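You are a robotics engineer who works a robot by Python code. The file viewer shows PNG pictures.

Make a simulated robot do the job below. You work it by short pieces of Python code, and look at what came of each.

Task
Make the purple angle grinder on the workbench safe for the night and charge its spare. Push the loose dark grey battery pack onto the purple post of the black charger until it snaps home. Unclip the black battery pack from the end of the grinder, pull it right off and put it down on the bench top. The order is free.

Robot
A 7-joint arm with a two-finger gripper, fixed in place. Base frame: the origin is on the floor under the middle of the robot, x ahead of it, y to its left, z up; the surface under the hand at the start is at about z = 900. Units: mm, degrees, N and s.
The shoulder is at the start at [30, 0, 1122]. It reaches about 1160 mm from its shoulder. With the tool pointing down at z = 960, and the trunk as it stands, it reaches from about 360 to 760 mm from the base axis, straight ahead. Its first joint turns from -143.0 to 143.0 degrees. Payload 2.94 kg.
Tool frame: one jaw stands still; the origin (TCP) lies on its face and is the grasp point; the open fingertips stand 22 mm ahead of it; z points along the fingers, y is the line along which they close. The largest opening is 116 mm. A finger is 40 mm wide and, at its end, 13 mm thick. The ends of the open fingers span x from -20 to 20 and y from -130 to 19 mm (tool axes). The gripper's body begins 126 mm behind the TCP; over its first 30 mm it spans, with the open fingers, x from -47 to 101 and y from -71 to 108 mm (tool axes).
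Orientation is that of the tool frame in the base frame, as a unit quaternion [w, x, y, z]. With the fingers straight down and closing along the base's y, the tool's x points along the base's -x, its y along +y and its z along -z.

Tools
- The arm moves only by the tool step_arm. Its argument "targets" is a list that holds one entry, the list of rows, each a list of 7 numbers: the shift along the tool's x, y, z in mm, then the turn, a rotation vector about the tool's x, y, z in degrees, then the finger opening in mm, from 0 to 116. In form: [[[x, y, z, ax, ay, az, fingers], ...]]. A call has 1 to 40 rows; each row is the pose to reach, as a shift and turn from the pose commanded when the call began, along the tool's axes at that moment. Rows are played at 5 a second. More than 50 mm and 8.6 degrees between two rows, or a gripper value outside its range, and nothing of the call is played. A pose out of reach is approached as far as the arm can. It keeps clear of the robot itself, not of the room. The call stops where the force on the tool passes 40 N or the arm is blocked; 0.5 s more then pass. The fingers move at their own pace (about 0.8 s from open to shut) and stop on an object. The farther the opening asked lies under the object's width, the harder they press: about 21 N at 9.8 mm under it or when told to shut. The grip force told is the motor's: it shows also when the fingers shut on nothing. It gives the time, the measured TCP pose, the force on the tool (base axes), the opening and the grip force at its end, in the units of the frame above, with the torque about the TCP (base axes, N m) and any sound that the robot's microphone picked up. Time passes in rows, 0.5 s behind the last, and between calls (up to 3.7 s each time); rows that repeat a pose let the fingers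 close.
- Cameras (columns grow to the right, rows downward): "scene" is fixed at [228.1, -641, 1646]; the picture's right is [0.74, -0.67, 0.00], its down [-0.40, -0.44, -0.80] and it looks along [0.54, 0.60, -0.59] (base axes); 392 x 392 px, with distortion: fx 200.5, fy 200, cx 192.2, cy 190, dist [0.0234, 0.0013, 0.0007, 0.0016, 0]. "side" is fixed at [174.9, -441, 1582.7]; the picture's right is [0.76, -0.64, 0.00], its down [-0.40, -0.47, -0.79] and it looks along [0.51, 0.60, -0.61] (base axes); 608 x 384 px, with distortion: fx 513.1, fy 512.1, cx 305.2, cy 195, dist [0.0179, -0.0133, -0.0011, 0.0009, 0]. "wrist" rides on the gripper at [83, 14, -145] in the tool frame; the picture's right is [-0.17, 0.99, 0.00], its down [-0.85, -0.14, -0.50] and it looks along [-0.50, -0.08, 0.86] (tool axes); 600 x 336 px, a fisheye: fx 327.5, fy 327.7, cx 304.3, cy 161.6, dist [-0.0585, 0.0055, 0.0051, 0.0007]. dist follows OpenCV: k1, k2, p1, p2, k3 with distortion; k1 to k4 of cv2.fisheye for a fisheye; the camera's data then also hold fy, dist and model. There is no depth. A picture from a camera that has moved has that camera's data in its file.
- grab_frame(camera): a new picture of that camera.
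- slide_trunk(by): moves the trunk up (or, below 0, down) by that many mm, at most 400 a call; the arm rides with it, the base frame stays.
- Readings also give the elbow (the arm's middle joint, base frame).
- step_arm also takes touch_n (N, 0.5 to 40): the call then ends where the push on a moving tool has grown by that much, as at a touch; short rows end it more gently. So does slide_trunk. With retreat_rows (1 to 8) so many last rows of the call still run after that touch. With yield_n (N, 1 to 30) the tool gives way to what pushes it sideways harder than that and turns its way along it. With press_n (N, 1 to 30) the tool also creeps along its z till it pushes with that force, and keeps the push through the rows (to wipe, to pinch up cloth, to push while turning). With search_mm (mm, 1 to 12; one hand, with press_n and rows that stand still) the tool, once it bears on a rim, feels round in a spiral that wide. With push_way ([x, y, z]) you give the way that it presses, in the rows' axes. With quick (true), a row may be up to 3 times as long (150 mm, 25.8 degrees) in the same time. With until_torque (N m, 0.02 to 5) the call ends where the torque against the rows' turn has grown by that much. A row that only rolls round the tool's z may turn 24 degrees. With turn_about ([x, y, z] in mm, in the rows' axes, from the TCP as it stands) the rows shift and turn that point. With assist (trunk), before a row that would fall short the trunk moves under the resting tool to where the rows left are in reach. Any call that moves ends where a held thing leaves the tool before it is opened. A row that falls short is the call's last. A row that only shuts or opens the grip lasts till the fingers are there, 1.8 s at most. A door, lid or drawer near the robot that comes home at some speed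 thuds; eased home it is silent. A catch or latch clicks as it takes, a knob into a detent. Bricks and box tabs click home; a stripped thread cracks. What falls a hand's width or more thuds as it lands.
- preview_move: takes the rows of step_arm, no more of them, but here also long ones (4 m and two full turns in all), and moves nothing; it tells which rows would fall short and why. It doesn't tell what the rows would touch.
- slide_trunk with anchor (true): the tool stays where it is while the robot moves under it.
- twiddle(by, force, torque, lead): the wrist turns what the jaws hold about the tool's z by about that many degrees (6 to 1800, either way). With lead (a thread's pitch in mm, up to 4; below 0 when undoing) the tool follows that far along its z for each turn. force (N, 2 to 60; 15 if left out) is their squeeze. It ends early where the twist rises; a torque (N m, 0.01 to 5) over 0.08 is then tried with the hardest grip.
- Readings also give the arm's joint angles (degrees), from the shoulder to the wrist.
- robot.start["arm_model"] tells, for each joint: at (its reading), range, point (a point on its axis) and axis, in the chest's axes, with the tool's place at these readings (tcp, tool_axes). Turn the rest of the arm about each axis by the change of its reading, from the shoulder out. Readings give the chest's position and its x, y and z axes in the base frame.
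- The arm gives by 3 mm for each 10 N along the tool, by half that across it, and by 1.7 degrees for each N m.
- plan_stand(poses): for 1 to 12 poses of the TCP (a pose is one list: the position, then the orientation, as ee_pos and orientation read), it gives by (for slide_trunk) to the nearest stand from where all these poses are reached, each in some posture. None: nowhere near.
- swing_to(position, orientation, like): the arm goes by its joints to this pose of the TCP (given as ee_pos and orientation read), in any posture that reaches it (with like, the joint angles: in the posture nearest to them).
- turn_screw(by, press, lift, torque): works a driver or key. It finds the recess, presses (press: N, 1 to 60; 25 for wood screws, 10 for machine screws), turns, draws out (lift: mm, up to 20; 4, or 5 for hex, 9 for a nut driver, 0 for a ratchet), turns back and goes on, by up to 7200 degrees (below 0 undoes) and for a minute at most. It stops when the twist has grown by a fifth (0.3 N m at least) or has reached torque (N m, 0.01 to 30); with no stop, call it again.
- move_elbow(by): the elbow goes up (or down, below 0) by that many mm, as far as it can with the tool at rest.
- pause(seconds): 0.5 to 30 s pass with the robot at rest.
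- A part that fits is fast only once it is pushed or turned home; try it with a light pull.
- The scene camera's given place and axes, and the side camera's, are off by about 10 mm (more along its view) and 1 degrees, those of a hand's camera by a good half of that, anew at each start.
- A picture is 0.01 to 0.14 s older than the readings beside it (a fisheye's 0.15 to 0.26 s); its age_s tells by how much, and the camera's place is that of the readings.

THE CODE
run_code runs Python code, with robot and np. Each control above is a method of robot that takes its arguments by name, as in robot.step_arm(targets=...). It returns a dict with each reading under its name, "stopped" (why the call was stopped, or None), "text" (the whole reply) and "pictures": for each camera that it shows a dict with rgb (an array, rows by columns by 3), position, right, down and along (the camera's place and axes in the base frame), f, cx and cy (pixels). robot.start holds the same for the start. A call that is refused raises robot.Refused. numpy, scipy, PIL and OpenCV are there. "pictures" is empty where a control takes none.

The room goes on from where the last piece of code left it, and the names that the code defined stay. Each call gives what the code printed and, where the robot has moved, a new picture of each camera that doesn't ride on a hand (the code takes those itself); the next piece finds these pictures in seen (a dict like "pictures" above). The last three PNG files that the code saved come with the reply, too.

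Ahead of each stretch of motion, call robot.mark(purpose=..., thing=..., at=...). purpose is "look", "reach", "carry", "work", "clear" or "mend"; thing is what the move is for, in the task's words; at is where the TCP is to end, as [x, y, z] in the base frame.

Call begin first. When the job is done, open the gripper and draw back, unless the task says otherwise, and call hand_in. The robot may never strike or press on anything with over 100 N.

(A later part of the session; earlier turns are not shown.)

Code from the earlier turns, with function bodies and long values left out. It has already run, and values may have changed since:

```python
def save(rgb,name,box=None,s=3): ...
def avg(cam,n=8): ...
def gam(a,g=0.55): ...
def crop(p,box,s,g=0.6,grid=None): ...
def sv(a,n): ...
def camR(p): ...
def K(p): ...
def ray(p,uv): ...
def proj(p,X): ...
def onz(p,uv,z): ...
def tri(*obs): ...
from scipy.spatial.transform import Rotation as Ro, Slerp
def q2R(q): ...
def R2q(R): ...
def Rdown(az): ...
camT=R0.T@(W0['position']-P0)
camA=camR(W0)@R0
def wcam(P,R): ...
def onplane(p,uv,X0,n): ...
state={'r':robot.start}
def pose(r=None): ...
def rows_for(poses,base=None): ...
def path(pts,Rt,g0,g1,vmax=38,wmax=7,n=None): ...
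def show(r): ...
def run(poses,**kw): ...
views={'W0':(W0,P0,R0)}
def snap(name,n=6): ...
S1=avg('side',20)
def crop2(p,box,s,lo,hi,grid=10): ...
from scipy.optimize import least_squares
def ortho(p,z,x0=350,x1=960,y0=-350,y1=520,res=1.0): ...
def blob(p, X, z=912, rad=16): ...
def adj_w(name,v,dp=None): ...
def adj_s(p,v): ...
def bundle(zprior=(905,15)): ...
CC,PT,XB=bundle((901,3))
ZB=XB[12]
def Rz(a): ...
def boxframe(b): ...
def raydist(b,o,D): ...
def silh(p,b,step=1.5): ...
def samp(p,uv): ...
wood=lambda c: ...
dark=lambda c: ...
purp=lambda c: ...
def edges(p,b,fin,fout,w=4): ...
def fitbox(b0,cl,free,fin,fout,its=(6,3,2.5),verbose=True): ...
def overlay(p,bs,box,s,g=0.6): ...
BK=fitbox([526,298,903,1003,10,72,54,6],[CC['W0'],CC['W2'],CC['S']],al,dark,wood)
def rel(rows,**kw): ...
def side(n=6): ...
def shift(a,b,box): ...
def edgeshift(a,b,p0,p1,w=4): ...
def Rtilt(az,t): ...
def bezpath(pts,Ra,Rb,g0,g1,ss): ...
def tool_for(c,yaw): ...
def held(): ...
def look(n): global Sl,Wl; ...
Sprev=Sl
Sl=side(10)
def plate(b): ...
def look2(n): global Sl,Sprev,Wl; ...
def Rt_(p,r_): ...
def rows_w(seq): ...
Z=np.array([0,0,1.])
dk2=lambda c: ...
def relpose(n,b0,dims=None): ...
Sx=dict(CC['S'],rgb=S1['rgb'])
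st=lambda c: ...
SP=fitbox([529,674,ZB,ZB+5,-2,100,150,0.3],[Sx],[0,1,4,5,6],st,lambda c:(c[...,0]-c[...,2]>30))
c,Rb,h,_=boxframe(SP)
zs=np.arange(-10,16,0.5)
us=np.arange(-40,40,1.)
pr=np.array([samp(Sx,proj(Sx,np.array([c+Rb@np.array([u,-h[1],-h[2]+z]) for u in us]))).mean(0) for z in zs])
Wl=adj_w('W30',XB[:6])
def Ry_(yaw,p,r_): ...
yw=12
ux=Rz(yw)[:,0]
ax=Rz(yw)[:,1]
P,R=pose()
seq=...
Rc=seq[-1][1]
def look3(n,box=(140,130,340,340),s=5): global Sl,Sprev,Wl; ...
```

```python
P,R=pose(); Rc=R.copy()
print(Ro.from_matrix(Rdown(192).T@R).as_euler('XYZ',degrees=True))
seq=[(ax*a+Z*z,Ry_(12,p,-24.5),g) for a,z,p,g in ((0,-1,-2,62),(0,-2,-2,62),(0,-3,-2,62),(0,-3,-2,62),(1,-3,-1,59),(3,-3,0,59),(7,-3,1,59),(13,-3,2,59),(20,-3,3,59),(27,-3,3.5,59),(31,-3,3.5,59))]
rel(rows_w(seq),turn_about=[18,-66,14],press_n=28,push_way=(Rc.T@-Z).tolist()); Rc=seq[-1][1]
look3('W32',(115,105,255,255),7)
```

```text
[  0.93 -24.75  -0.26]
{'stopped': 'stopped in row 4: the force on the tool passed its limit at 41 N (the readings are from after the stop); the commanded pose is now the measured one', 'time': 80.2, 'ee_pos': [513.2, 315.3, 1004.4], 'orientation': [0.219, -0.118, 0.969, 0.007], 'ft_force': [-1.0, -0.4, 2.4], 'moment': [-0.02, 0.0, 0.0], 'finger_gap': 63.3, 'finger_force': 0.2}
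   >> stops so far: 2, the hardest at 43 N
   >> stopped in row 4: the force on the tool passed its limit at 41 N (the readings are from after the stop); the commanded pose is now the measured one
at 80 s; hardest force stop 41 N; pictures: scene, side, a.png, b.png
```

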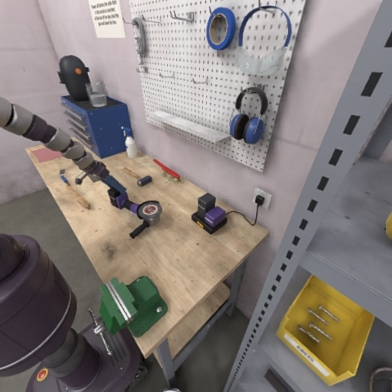

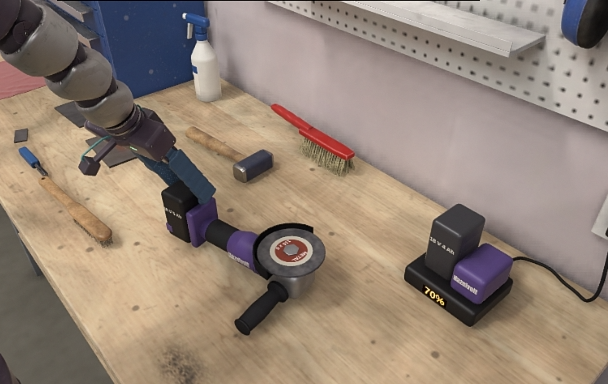

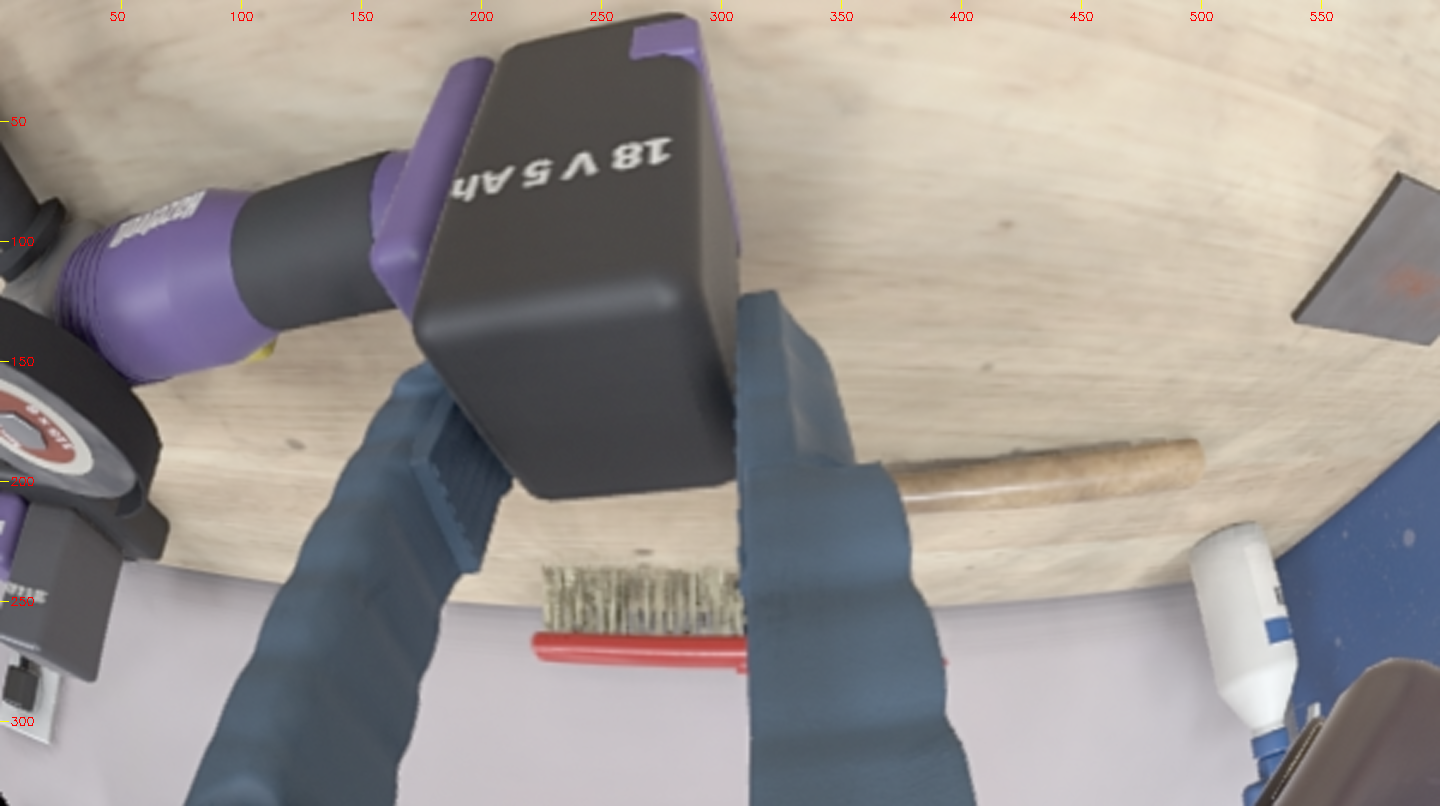

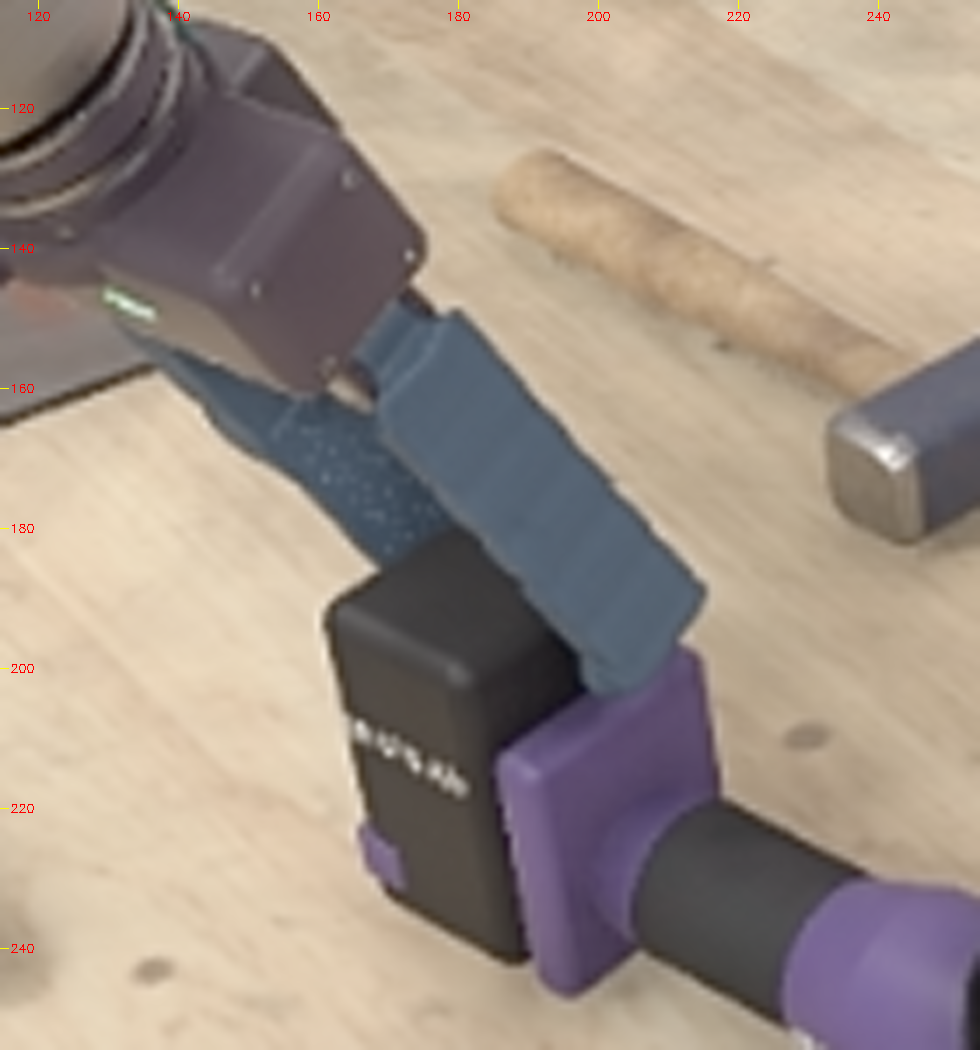

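```python
P,R=pose(); Rc=R.copy()
print(Ro.from_matrix(Rdown(193.5).T@R).as_euler('XYZ',degrees=True))
yw=13.5; ux=Rz(yw)[:,0]; ax=Rz(yw)[:,1]
seq=[(ax*a+Z*z,Ry_(13.5,p,-25),g) for a,z,p,g in ((0,-2.5,1,63),(1,-5.5,0.5,60),(2,-7.5,0.5,60),(4,-8,1.5,60),(8,-8,2.5,60),(14,-8,3.5,60),(21,-8,4,60),(27,-8,4.5,60),(30,-8,4.5,60))]
rel(rows_w(seq),turn_about=[18,-66,14]); Rc=seq[-1][1]
look3('W33',(115,105,255,255),7)
```

```text
[  2.23 -25.21   0.11]
{'stopped': None, 'time': 82.5, 'ee_pos': [503.5, 342.4, 1000.6], 'orientation': [0.22, -0.119, 0.968, -0.017], 'ft_force': [1.9, -4.7, 15.6], 'moment': [-1.17, -0.13, 0.09], 'finger_gap': 63.6, 'finger_force': 7.2}
   >> stops so far: 2, the hardest at 43 N
at 83 s; pictures: scene, side, a.png, b.png
```

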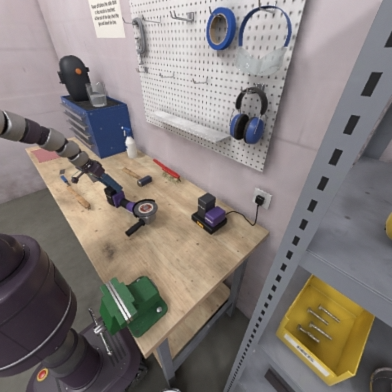

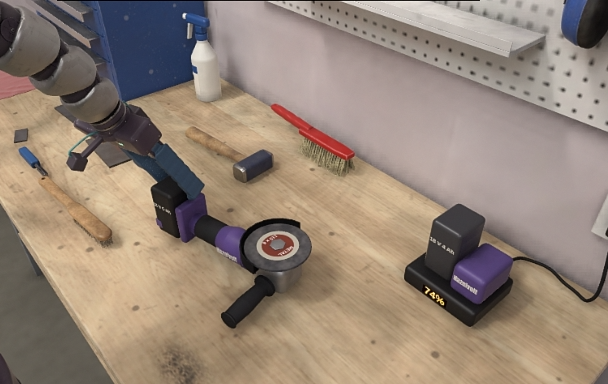

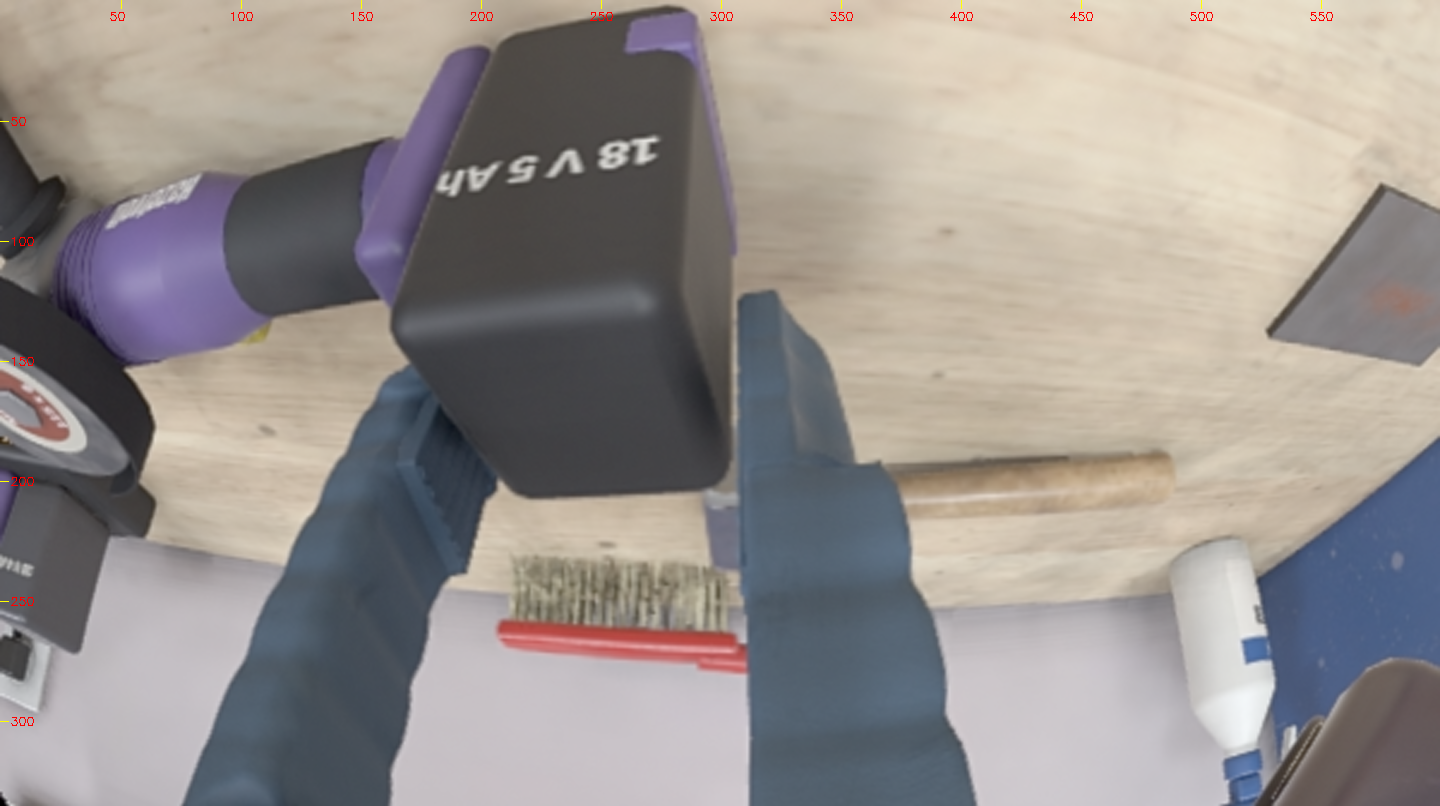

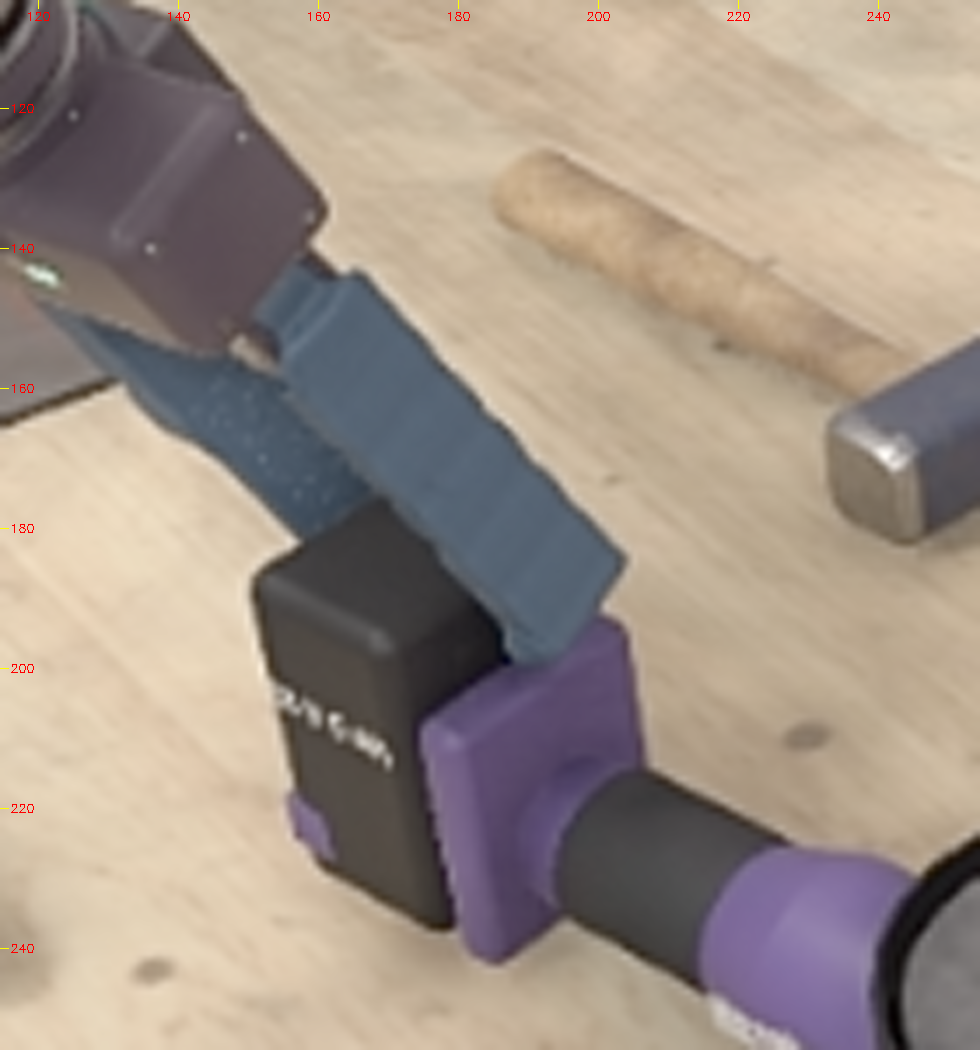

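```python
B33=fitbox(np.r_[500,308,BK[2:4],13.5,72.3,56.7,7.9],[Sl],[0,1],dark,wood,its=(8,4,3))
B33w=relpose('W33',np.r_[B33,0,0]); print(B33w)
for u,z in (((128,65),940),((118,76),940),((136,60),902),((135,20),902)): print(onz(CC['W2'],u,z))
print(onz(CC['S'],(112,243),902),onz(CC['S'],(103,247),902))
for u in [(575.5,76.5),(527.5,138.5)]: print(onz(Wl,u,ZB))
```

```text
[ 499.05  304.74  904.34 1012.12   13.5    72.3    56.7     7.9 ] rms 1.26 [46]
W33 rms 0.61 207 tip corners [  0.97 -35.79  33.12] [ 33.7  -34.98  48.09] tcp [14.08 31.97 44.09] rel [  3.53 -24.61  -0.56] z0 905.5
[ 499.58  305.66  905.51 1013.29   13.23   72.3    56.7     7.9    -1.47
   -0.25]
[382.99 348.32 940.  ]
[366.7 337.  940. ]
[372.39 345.73 902.  ]
[376.63 396.   902.  ]
[371.48 348.01 902.  ] [353.63 348.64 902.  ]
[474.98 593.47 901.66]
[573.41 590.8  901.66]
at 83 s; pictures: none, as the robot has not moved
```

```python
P,R=pose()
robot.mark(purpose='carry',thing='black battery pack with the grinder, to rest the pack on the steel plate',at=[521,620,1012])
d0=-ax*4-ux*4
seq=[(-ax*2+Z*4,Ry_(13.3,3.5,-25),63),(d0+Z*7.5,Ry_(13.3,1.5,-25),63),(d0+Z*7,Ry_(13.3,0.5,-25),40),(d0+Z*7,Ry_(13.3,0.5,-25),40),(d0+Z*7,Ry_(13.3,0.5,-25),40),(d0+Z*13,Ry_(13.3,0.3,-25),40)]
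D=np.array([16,243,0.]); n=14
for i in range(1,n+1):
    u=i/n; s=3*u*u-2*u**3
    seq.append((d0+D*s+Z*min(22,16+i),Ry_(13.3-4.8*s,-0.8,-25),40))
rel(rows_w(seq),turn_about=[18,-66,14]); Rc=seq[-1][1]
look3('W34',(60,60,260,300),4.5)
```

```text
{'stopped': None, 'time': 87.1, 'ee_pos': [528.2, 582.5, 1027.4], 'orientation': [0.212, -0.061, 0.975, 0.038], 'ft_force': [-0.9, 0.8, -11.8], 'moment': [0.22, 0.24, -0.17], 'finger_gap': 57.8, 'finger_force': 20.9}
   >> stops so far: 2, the hardest at 43 N
at 87 s; pictures: scene, side, a.png, b.png
```

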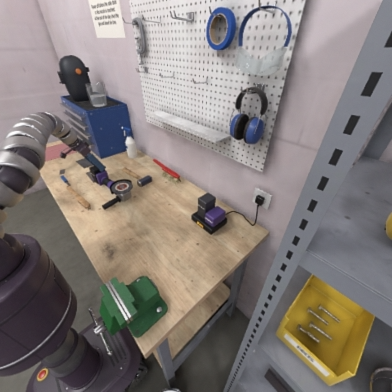

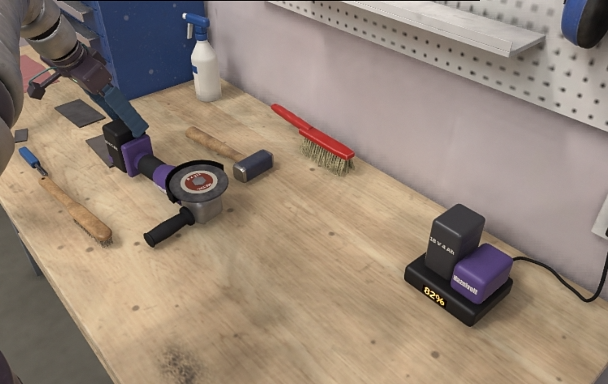

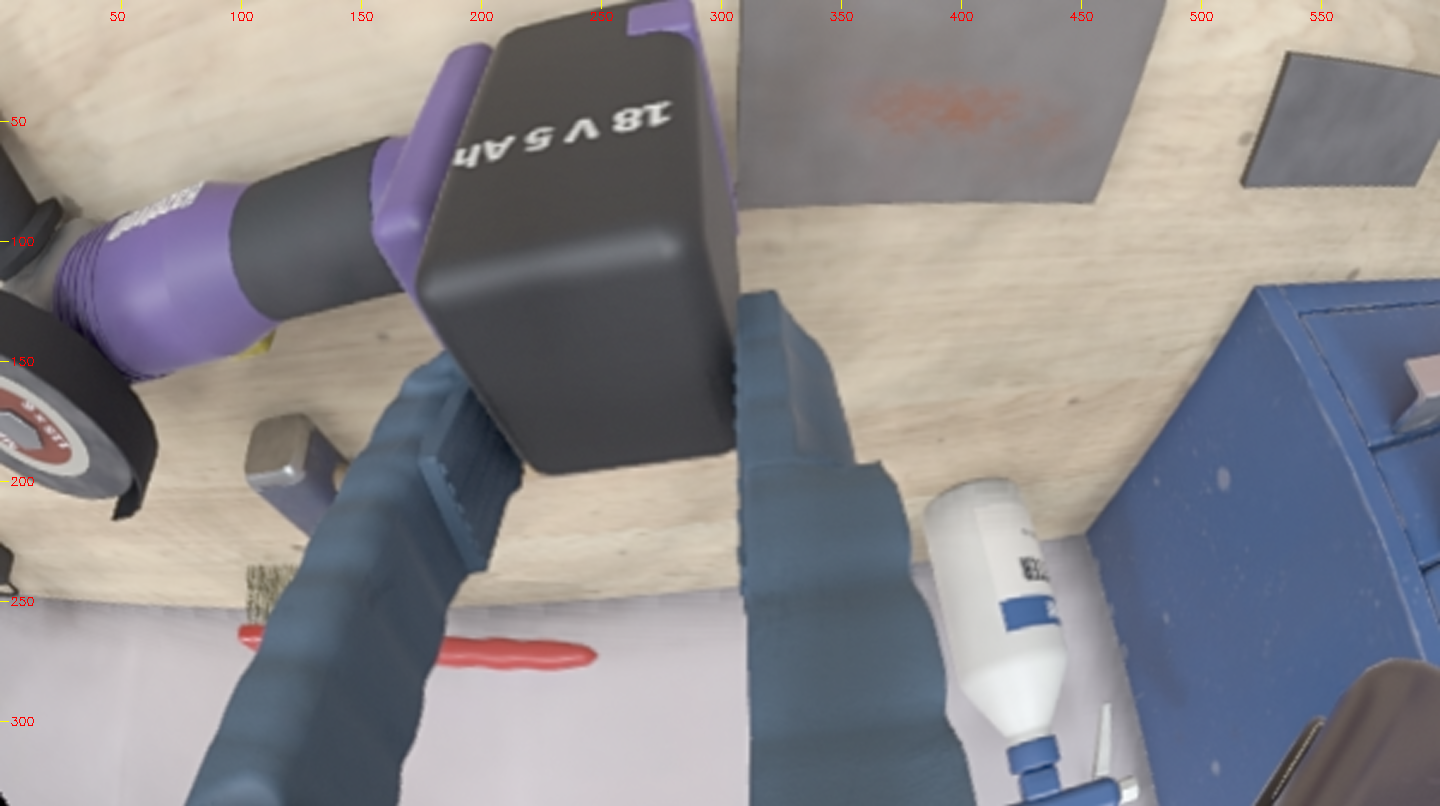

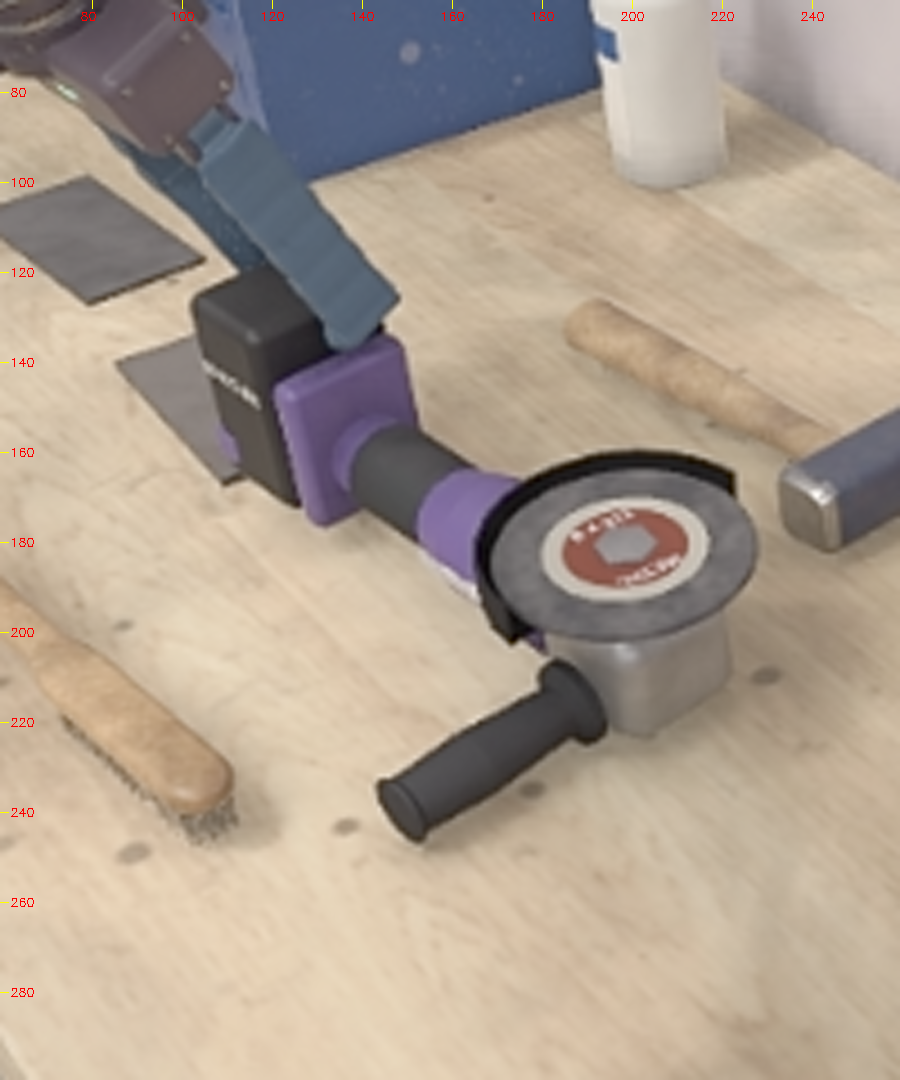

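```python
def fit6(n,b,ws=(10,6,3)):
    p=adj_w(n,XB[:6]); A=camR(views[n][0]); R=A.T@camA; U,_,Vt=np.linalg.svd(R); R=U@Vt; P=views[n][0]['position']-R@camT
    b=np.array(b,float); h=b[3]-b[2]
    for w in ws:
        e=edges(p,b,dk2,lambda c:wood(c)|purp(c),w); D=np.array([ray(p,u)[1] for u in e]); v0=np.array([b[0],b[1],b[2],b[4],b[8],b[9]])
        def mk(v): return np.array([v[0],v[1],v[2],v[2]+h,v[3],b[5],b[6],b[7],v[4],v[5]])
        def res(v):
            d,t=raydist(mk(v),p['position'],D); return np.r_[d/np.maximum(t,50)*p['f'],(v-v0)*0.1]
        s=least_squares(res,v0,loss='soft_l1',f_scale=.3,jac='3-point'); b=mk(s.x)
    c,Rb,hh,r_=boxframe(b)
    tip=[Rb.T@(P+R@np.array(v)-c) for v in ((18,-67,8.4),(0,0,0))]
    print(n,b,'rms',np.sqrt(np.mean(s.fun**2)).round(2),len(e),'corner',tip[0],'tcp',tip[1],'rel',Ro.from_matrix((Rb@Rdown(180)).T@R).as_euler('XYZ',degrees=True),'P',P)
    return b
B34=fit6('W34',[517,552,920,1027.8,8.5,72.3,56.7,7.9,3,-1])
print(onz(Wl,(457,84),ZB+6),onz(Wl,(310,87),ZB+6),onz(Wl,(484.5,1),ZB+6),onz(Wl,(308.3,3),ZB+6),onz(Wl,(305.5,65),ZB+6))
sv(overlay(Wl,[B34,SP],(120,0,520,240),3.3),'a.png'); sv(overlay(Sl,[B34],(80,100,180,190),9),'b.png')
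```

```text
W34 [ 516.95  555.53  921.66 1029.46    9.25   72.3    56.7     7.9     2.47
   -1.42] rms 0.55 190 corner [  1.2  -40.    38.07] tcp [16.   26.63 53.07] rel [  0.39 -23.12   1.44] P [ 527.52  581.88 1030.11]
[582.48 747.19 907.66] [578.83 598.17 907.66] [485.02 746.81 907.66] [495.47 597.18 907.66] [553.9  594.48 907.66]
at 87 s; pictures: a.png, b.png
```

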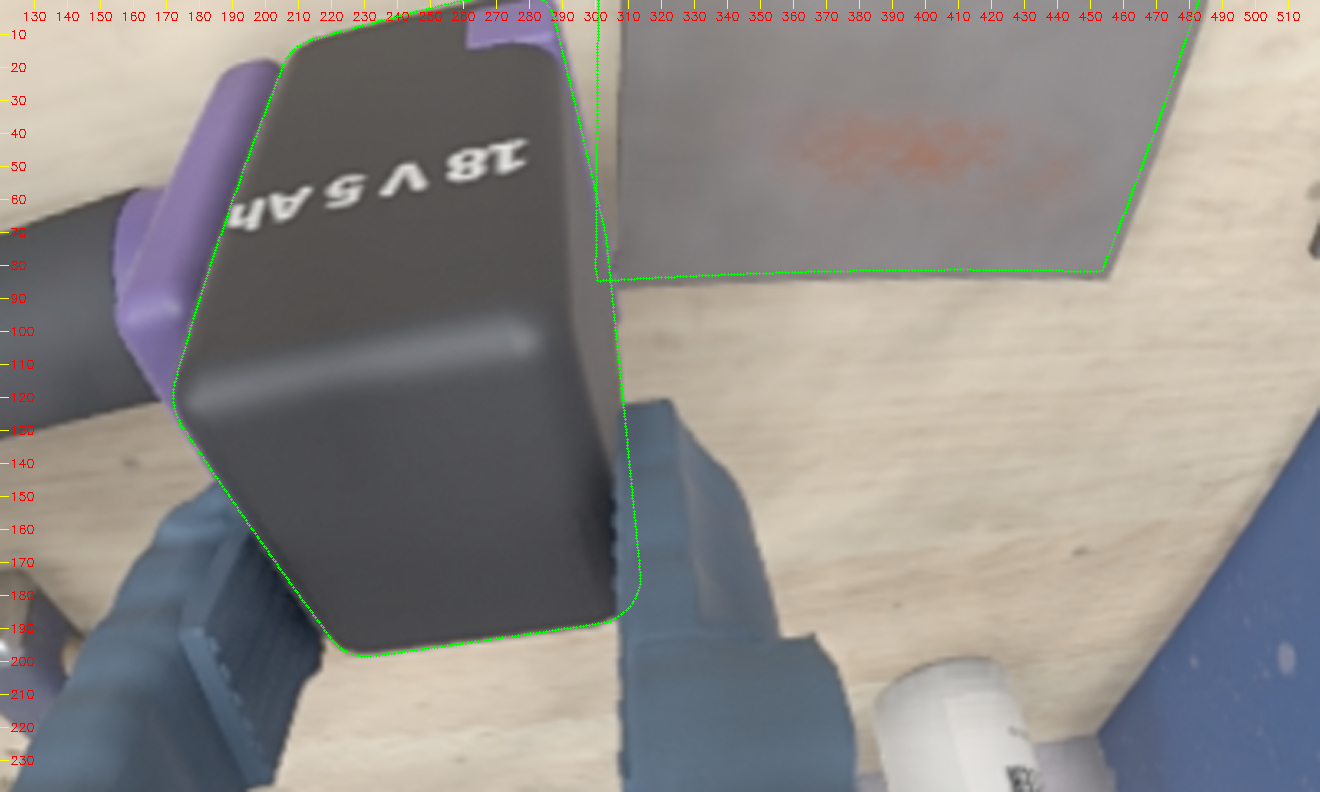

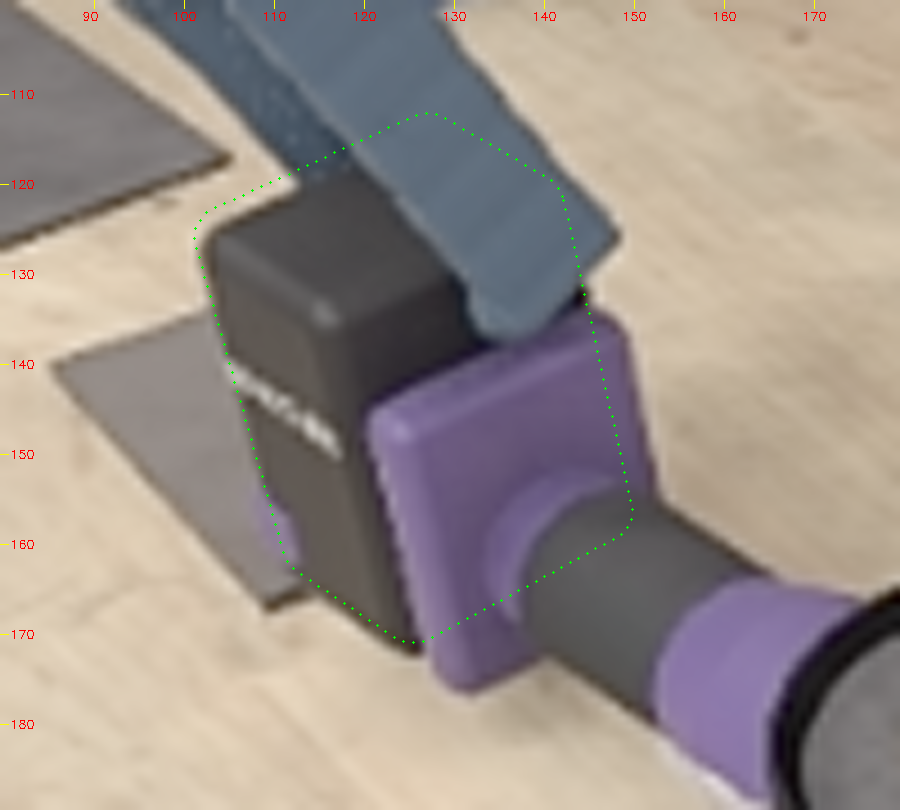

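```python
yw=8.7; ux=Rz(yw)[:,0]; ax=Rz(yw)[:,1]
seq=[(ax*a+Z*z,Ry_(8.5,p,-25),g) for a,z,p,g in ((5,0,-.8,40),(16,-1,-.6,40),(29,-3,-.3,40),(40,-5,0,40),(45,-8,.6,40),(46,-12,1.2,40),(46,-15,1.4,40),(46,-15.5,1.4,61),(46,-15.5,1,61),(46,-18,0,61),(46,-21,-1,61),(46,-23,-1.5,61))]
print(robot.preview_move(targets=[rows_w(seq)])['text'])
rel(rows_w(seq),turn_about=[18,-66,14]); Rc=seq[-1][1]
look3('W35',(70,70,190,190),8)
B35=fit6('W35',[510,601,908,1015.8,8.7,72.3,56.7,7.9,0.5,0])
```

```text
every row is in reach
{'stopped': None, 'time': 89.6, 'ee_pos': [520.7, 629.7, 1012.2], 'orientation': [0.214, -0.066, 0.974, 0.031], 'ft_force': [0.2, 4.3, 9.9], 'moment': [-0.57, -0.04, -0.01], 'finger_gap': 60.7, 'finger_force': 0.4}
   >> stops so far: 2, the hardest at 43 N
W35 [ 511.42  599.35  908.69 1016.49    9.57   72.3    56.7     7.9    -0.51
   -0.26] rms 0.58 195 corner [  0.54 -39.56  33.08] tcp [14.98 26.47 50.82] rel [ -1.63 -24.62   1.49] P [ 521.49  628.34 1013.25]
at 90 s; pictures: scene, side, a.png, b.png
```

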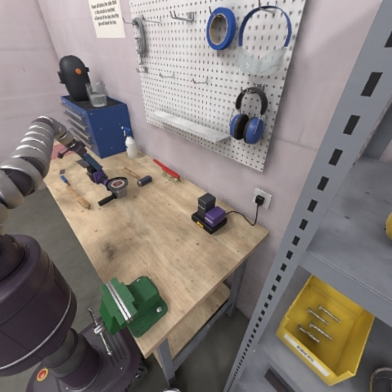

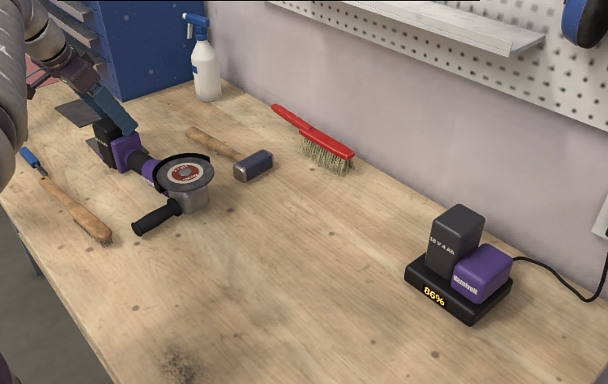

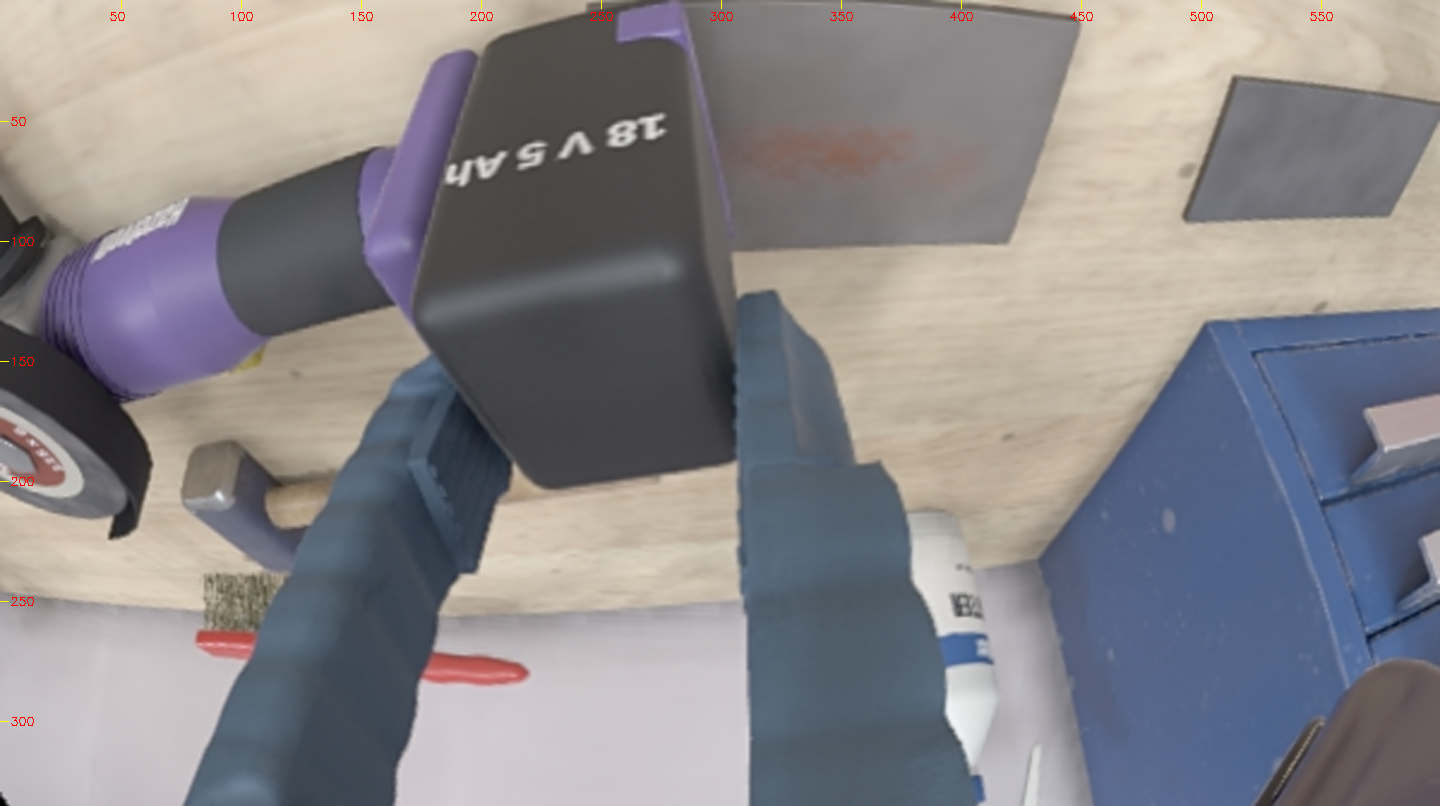

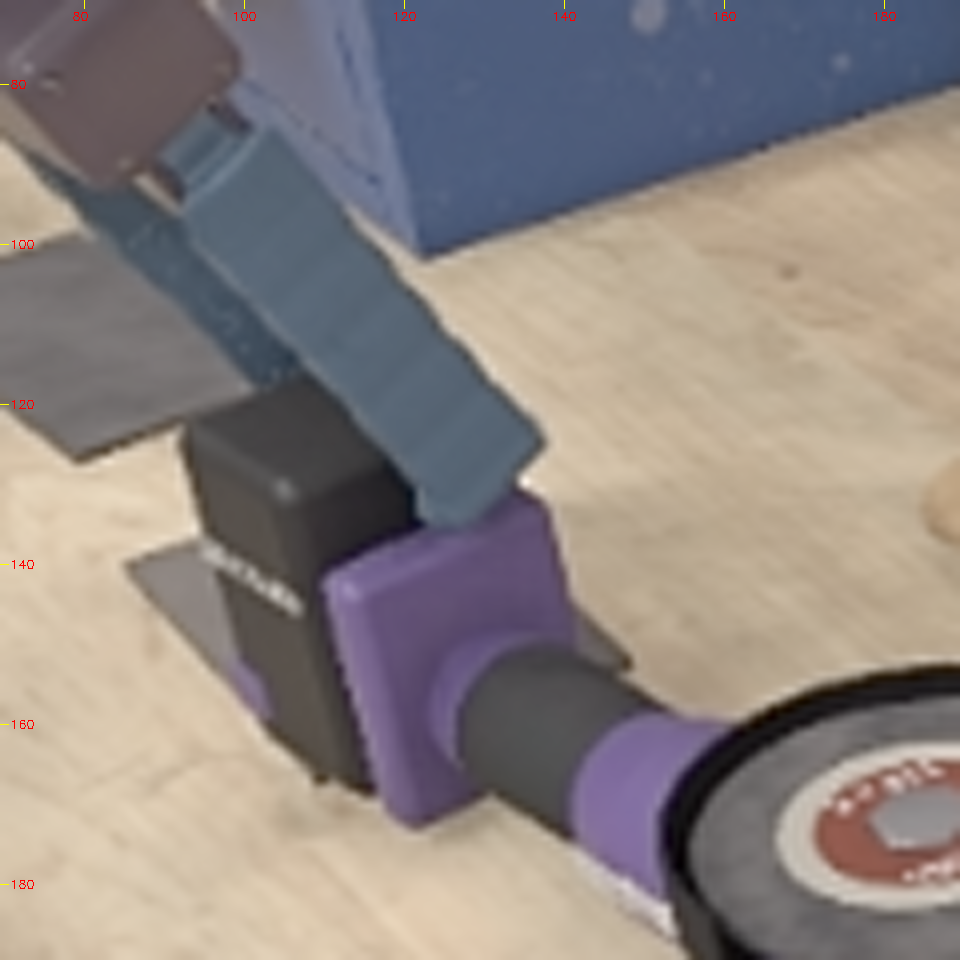

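```python
P,R=pose()
robot.mark(purpose='work',thing='black battery pack: unclip it by pressing the grinder foot down',at=(P-Z*3).round(1).tolist())
pc=-1.5
for k in range(3):
    f=state['r']['ft_force'][2]; d=min(5,(36-f)/3.0)
    if d<1: break
    seq=[(ax*1.0*s-Z*d*s,Ry_(8.5,pc-0.1*d*s,-25),61) for s in (.3,.65,.9,1)]
    r=rel(rows_w(seq),turn_about=[18,-66,14]); Rc=seq[-1][1]; pc-=0.1*d
    if 'heard' in r['text'] or r['stopped']: break
look3('W36',(70,70,190,190),8)
B36=fit6('W36',B35)
```

```text
{'stopped': None, 'time': 90.7, 'ee_pos': [520.9, 629.7, 1012.0], 'orientation': [0.217, -0.064, 0.974, 0.03], 'ft_force': [-1.0, 3.1, 19.6], 'moment': [-1.13, -0.06, 0.05], 'finger_gap': 60.7, 'finger_force': 0.9}
   >> stops so far: 2, the hardest at 43 N
{'stopped': None, 'time': 91.6, 'ee_pos': [520.8, 629.7, 1011.7], 'orientation': [0.217, -0.066, 0.973, 0.029], 'ft_force': [1.5, 4.0, 24.1], 'moment': [-1.53, -0.08, 0.13], 'finger_gap': 60.7, 'finger_force': 0.4}
   >> stops so far: 2, the hardest at 43 N
{'stopped': None, 'time': 92.6, 'ee_pos': [519.3, 630.2, 1008.1], 'orientation': [0.214, -0.062, 0.974, 0.028], 'ft_force': [-3.9, 5.0, 27.9], 'moment': [-1.85, 0.04, -0.04], 'finger_gap': 60.1, 'finger_force': 0.0}
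   >> heard: pop
   >> stops so far: 2, the hardest at 43 N
W36 [ 512.44  599.13  910.3  1018.1     9.34   72.3    56.7     7.9    -0.33
   -0.49] rms 0.74 202 corner [ -1.7  -39.55  30.19] tcp [13.18 26.57 47.25] rel [ -0.97 -24.29   1.82] P [ 520.69  627.68 1011.41]
at 93 s; pictures: scene, side, a.png, b.png
```

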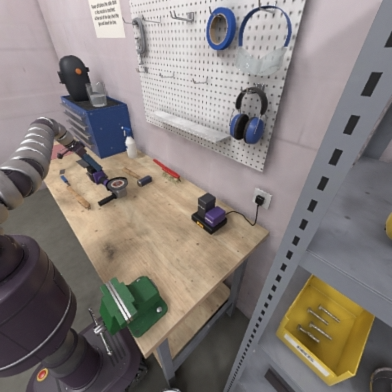

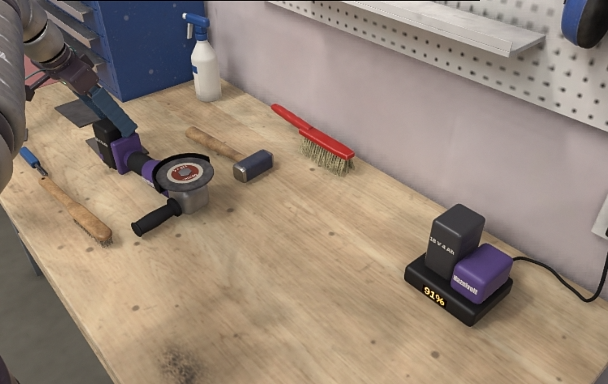

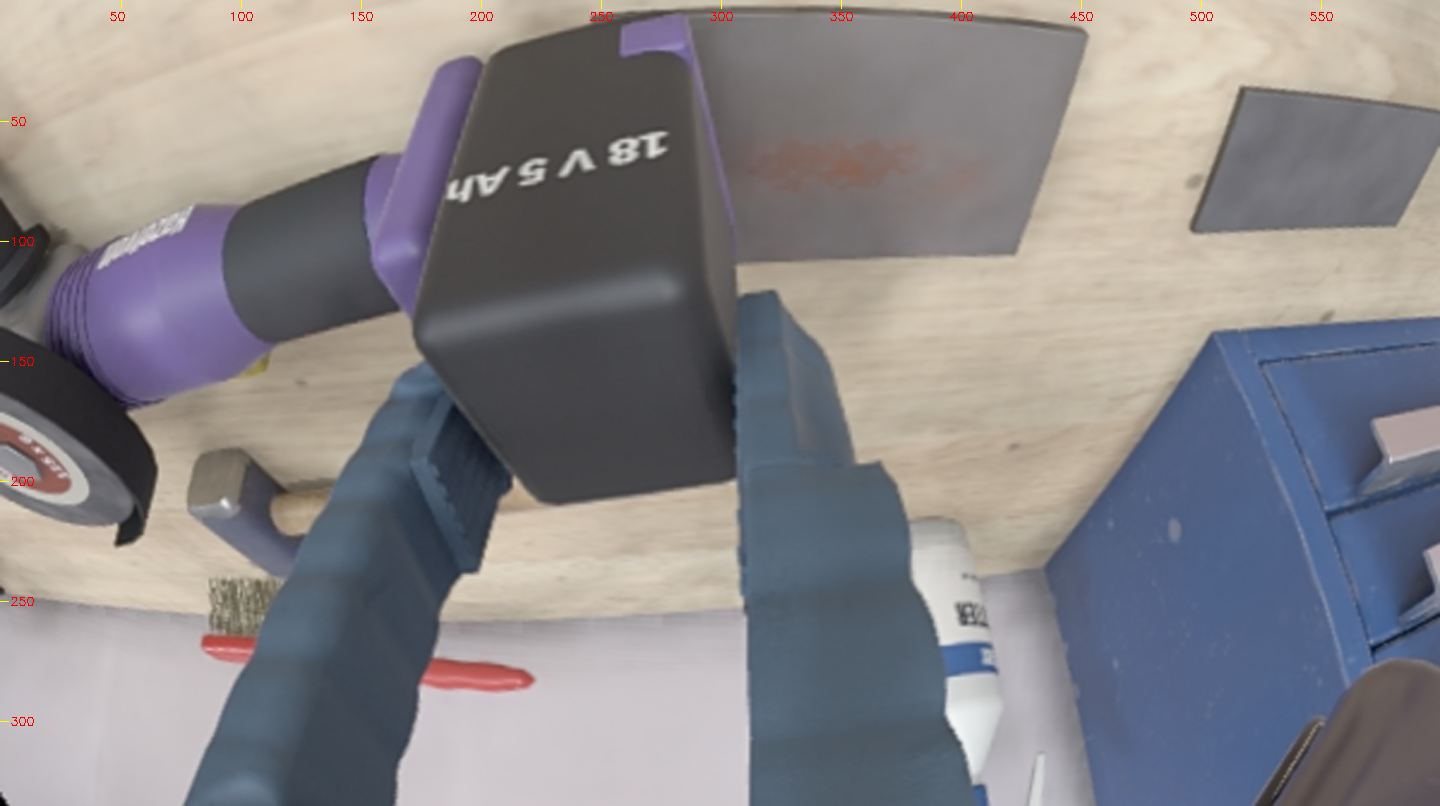

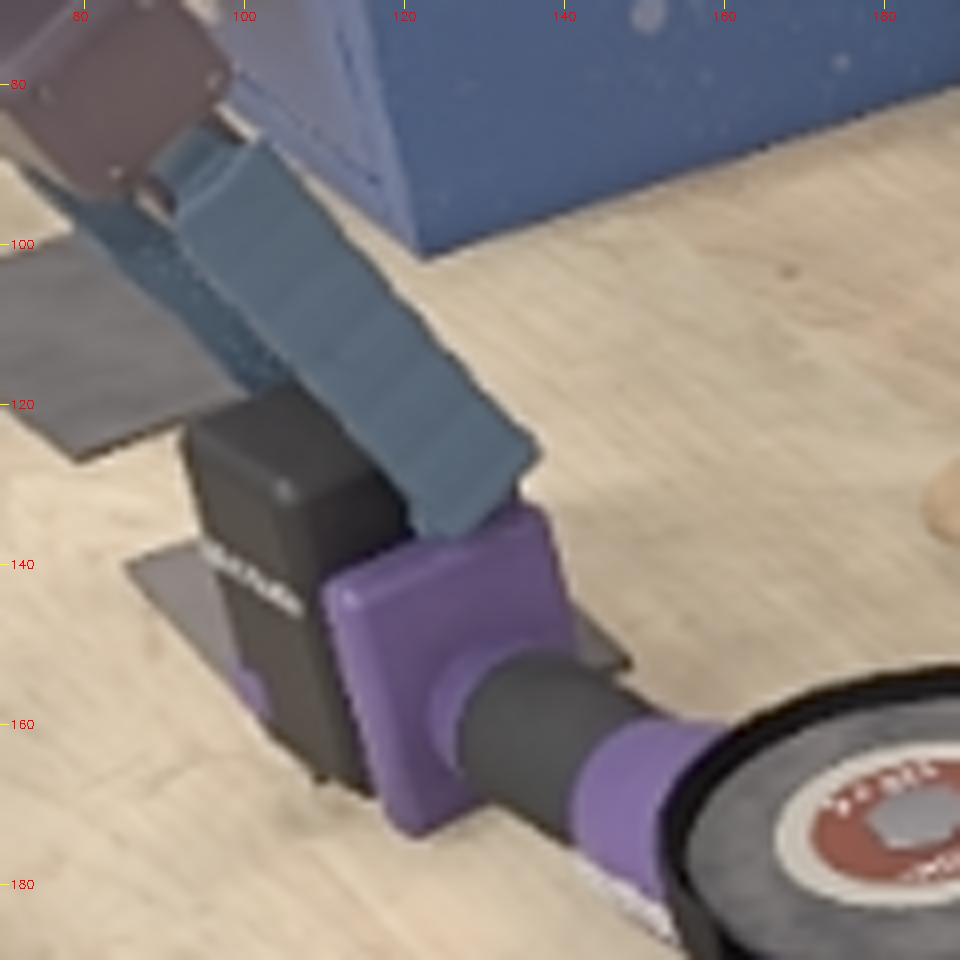

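```python
P,R=pose()
robot.mark(purpose='work',thing='black battery pack: pull it right off the grinder',at=(P+Z*95).round(1).tolist())
seq=[(ax*a+Z*z,Ry_(8.5,p,-25),g) for a,z,p,g in ((0,3,pc+.6,61),(0.5,8,pc+1.8,40),(1,11,0,40),(1,12,0.3,40),(1,16,0.5,40),(1.5,24,0.5,40),(2,34,0.5,40))]
r=rel(rows_w(seq),turn_about=[18,-66,14]); Rc=seq[-1][1]
if -9<r['ft_force'][2]<-2 and r['finger_force']>10 and not r['stopped']:
    seq=[(ax*a+Z*z,Rc,40) for a,z in ((0,8),(0,24),(0,44),(0,62),(0,72))]
    print(robot.preview_move(targets=[rows_w(seq)])['text'])
    rel(rows_w(seq))
look3('W37',(50,30,230,250),4.5)
B37=fit6('W37',np.r_[B36[:2],B36[2:4]+(pose()[0][2]-1008.1),B36[4:]])
```

```text
{'stopped': None, 'time': 94.5, 'ee_pos': [521.3, 634.7, 1026.6], 'orientation': [0.216, -0.067, 0.974, 0.025], 'ft_force': [0.1, -0.4, -7.3], 'moment': [0.13, -0.12, 0.0], 'finger_gap': 57.5, 'finger_force': 20.9}
   >> stops so far: 2, the hardest at 43 N
every row is in reach
{'stopped': None, 'time': 96.5, 'ee_pos': [522.6, 631.8, 1098.4], 'orientation': [0.215, -0.067, 0.974, 0.025], 'ft_force': [-0.1, 0.4, -6.1], 'moment': [0.19, -0.05, 0.03], 'finger_gap': 57.5, 'finger_force': 21.3}
   >> stops so far: 2, the hardest at 43 N
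W37 [ 513.55  603.54  998.34 1106.14    9.33   72.3    56.7     7.9     1.05
   -0.8 ] rms 0.57 218 corner [ -1.45 -39.8   31.69] tcp [13.03 26.89 46.73] rel [  0.48 -23.87   1.33] P [ 521.54  631.23 1099.63]
at 97 s; pictures: scene, side, a.png, b.png
```

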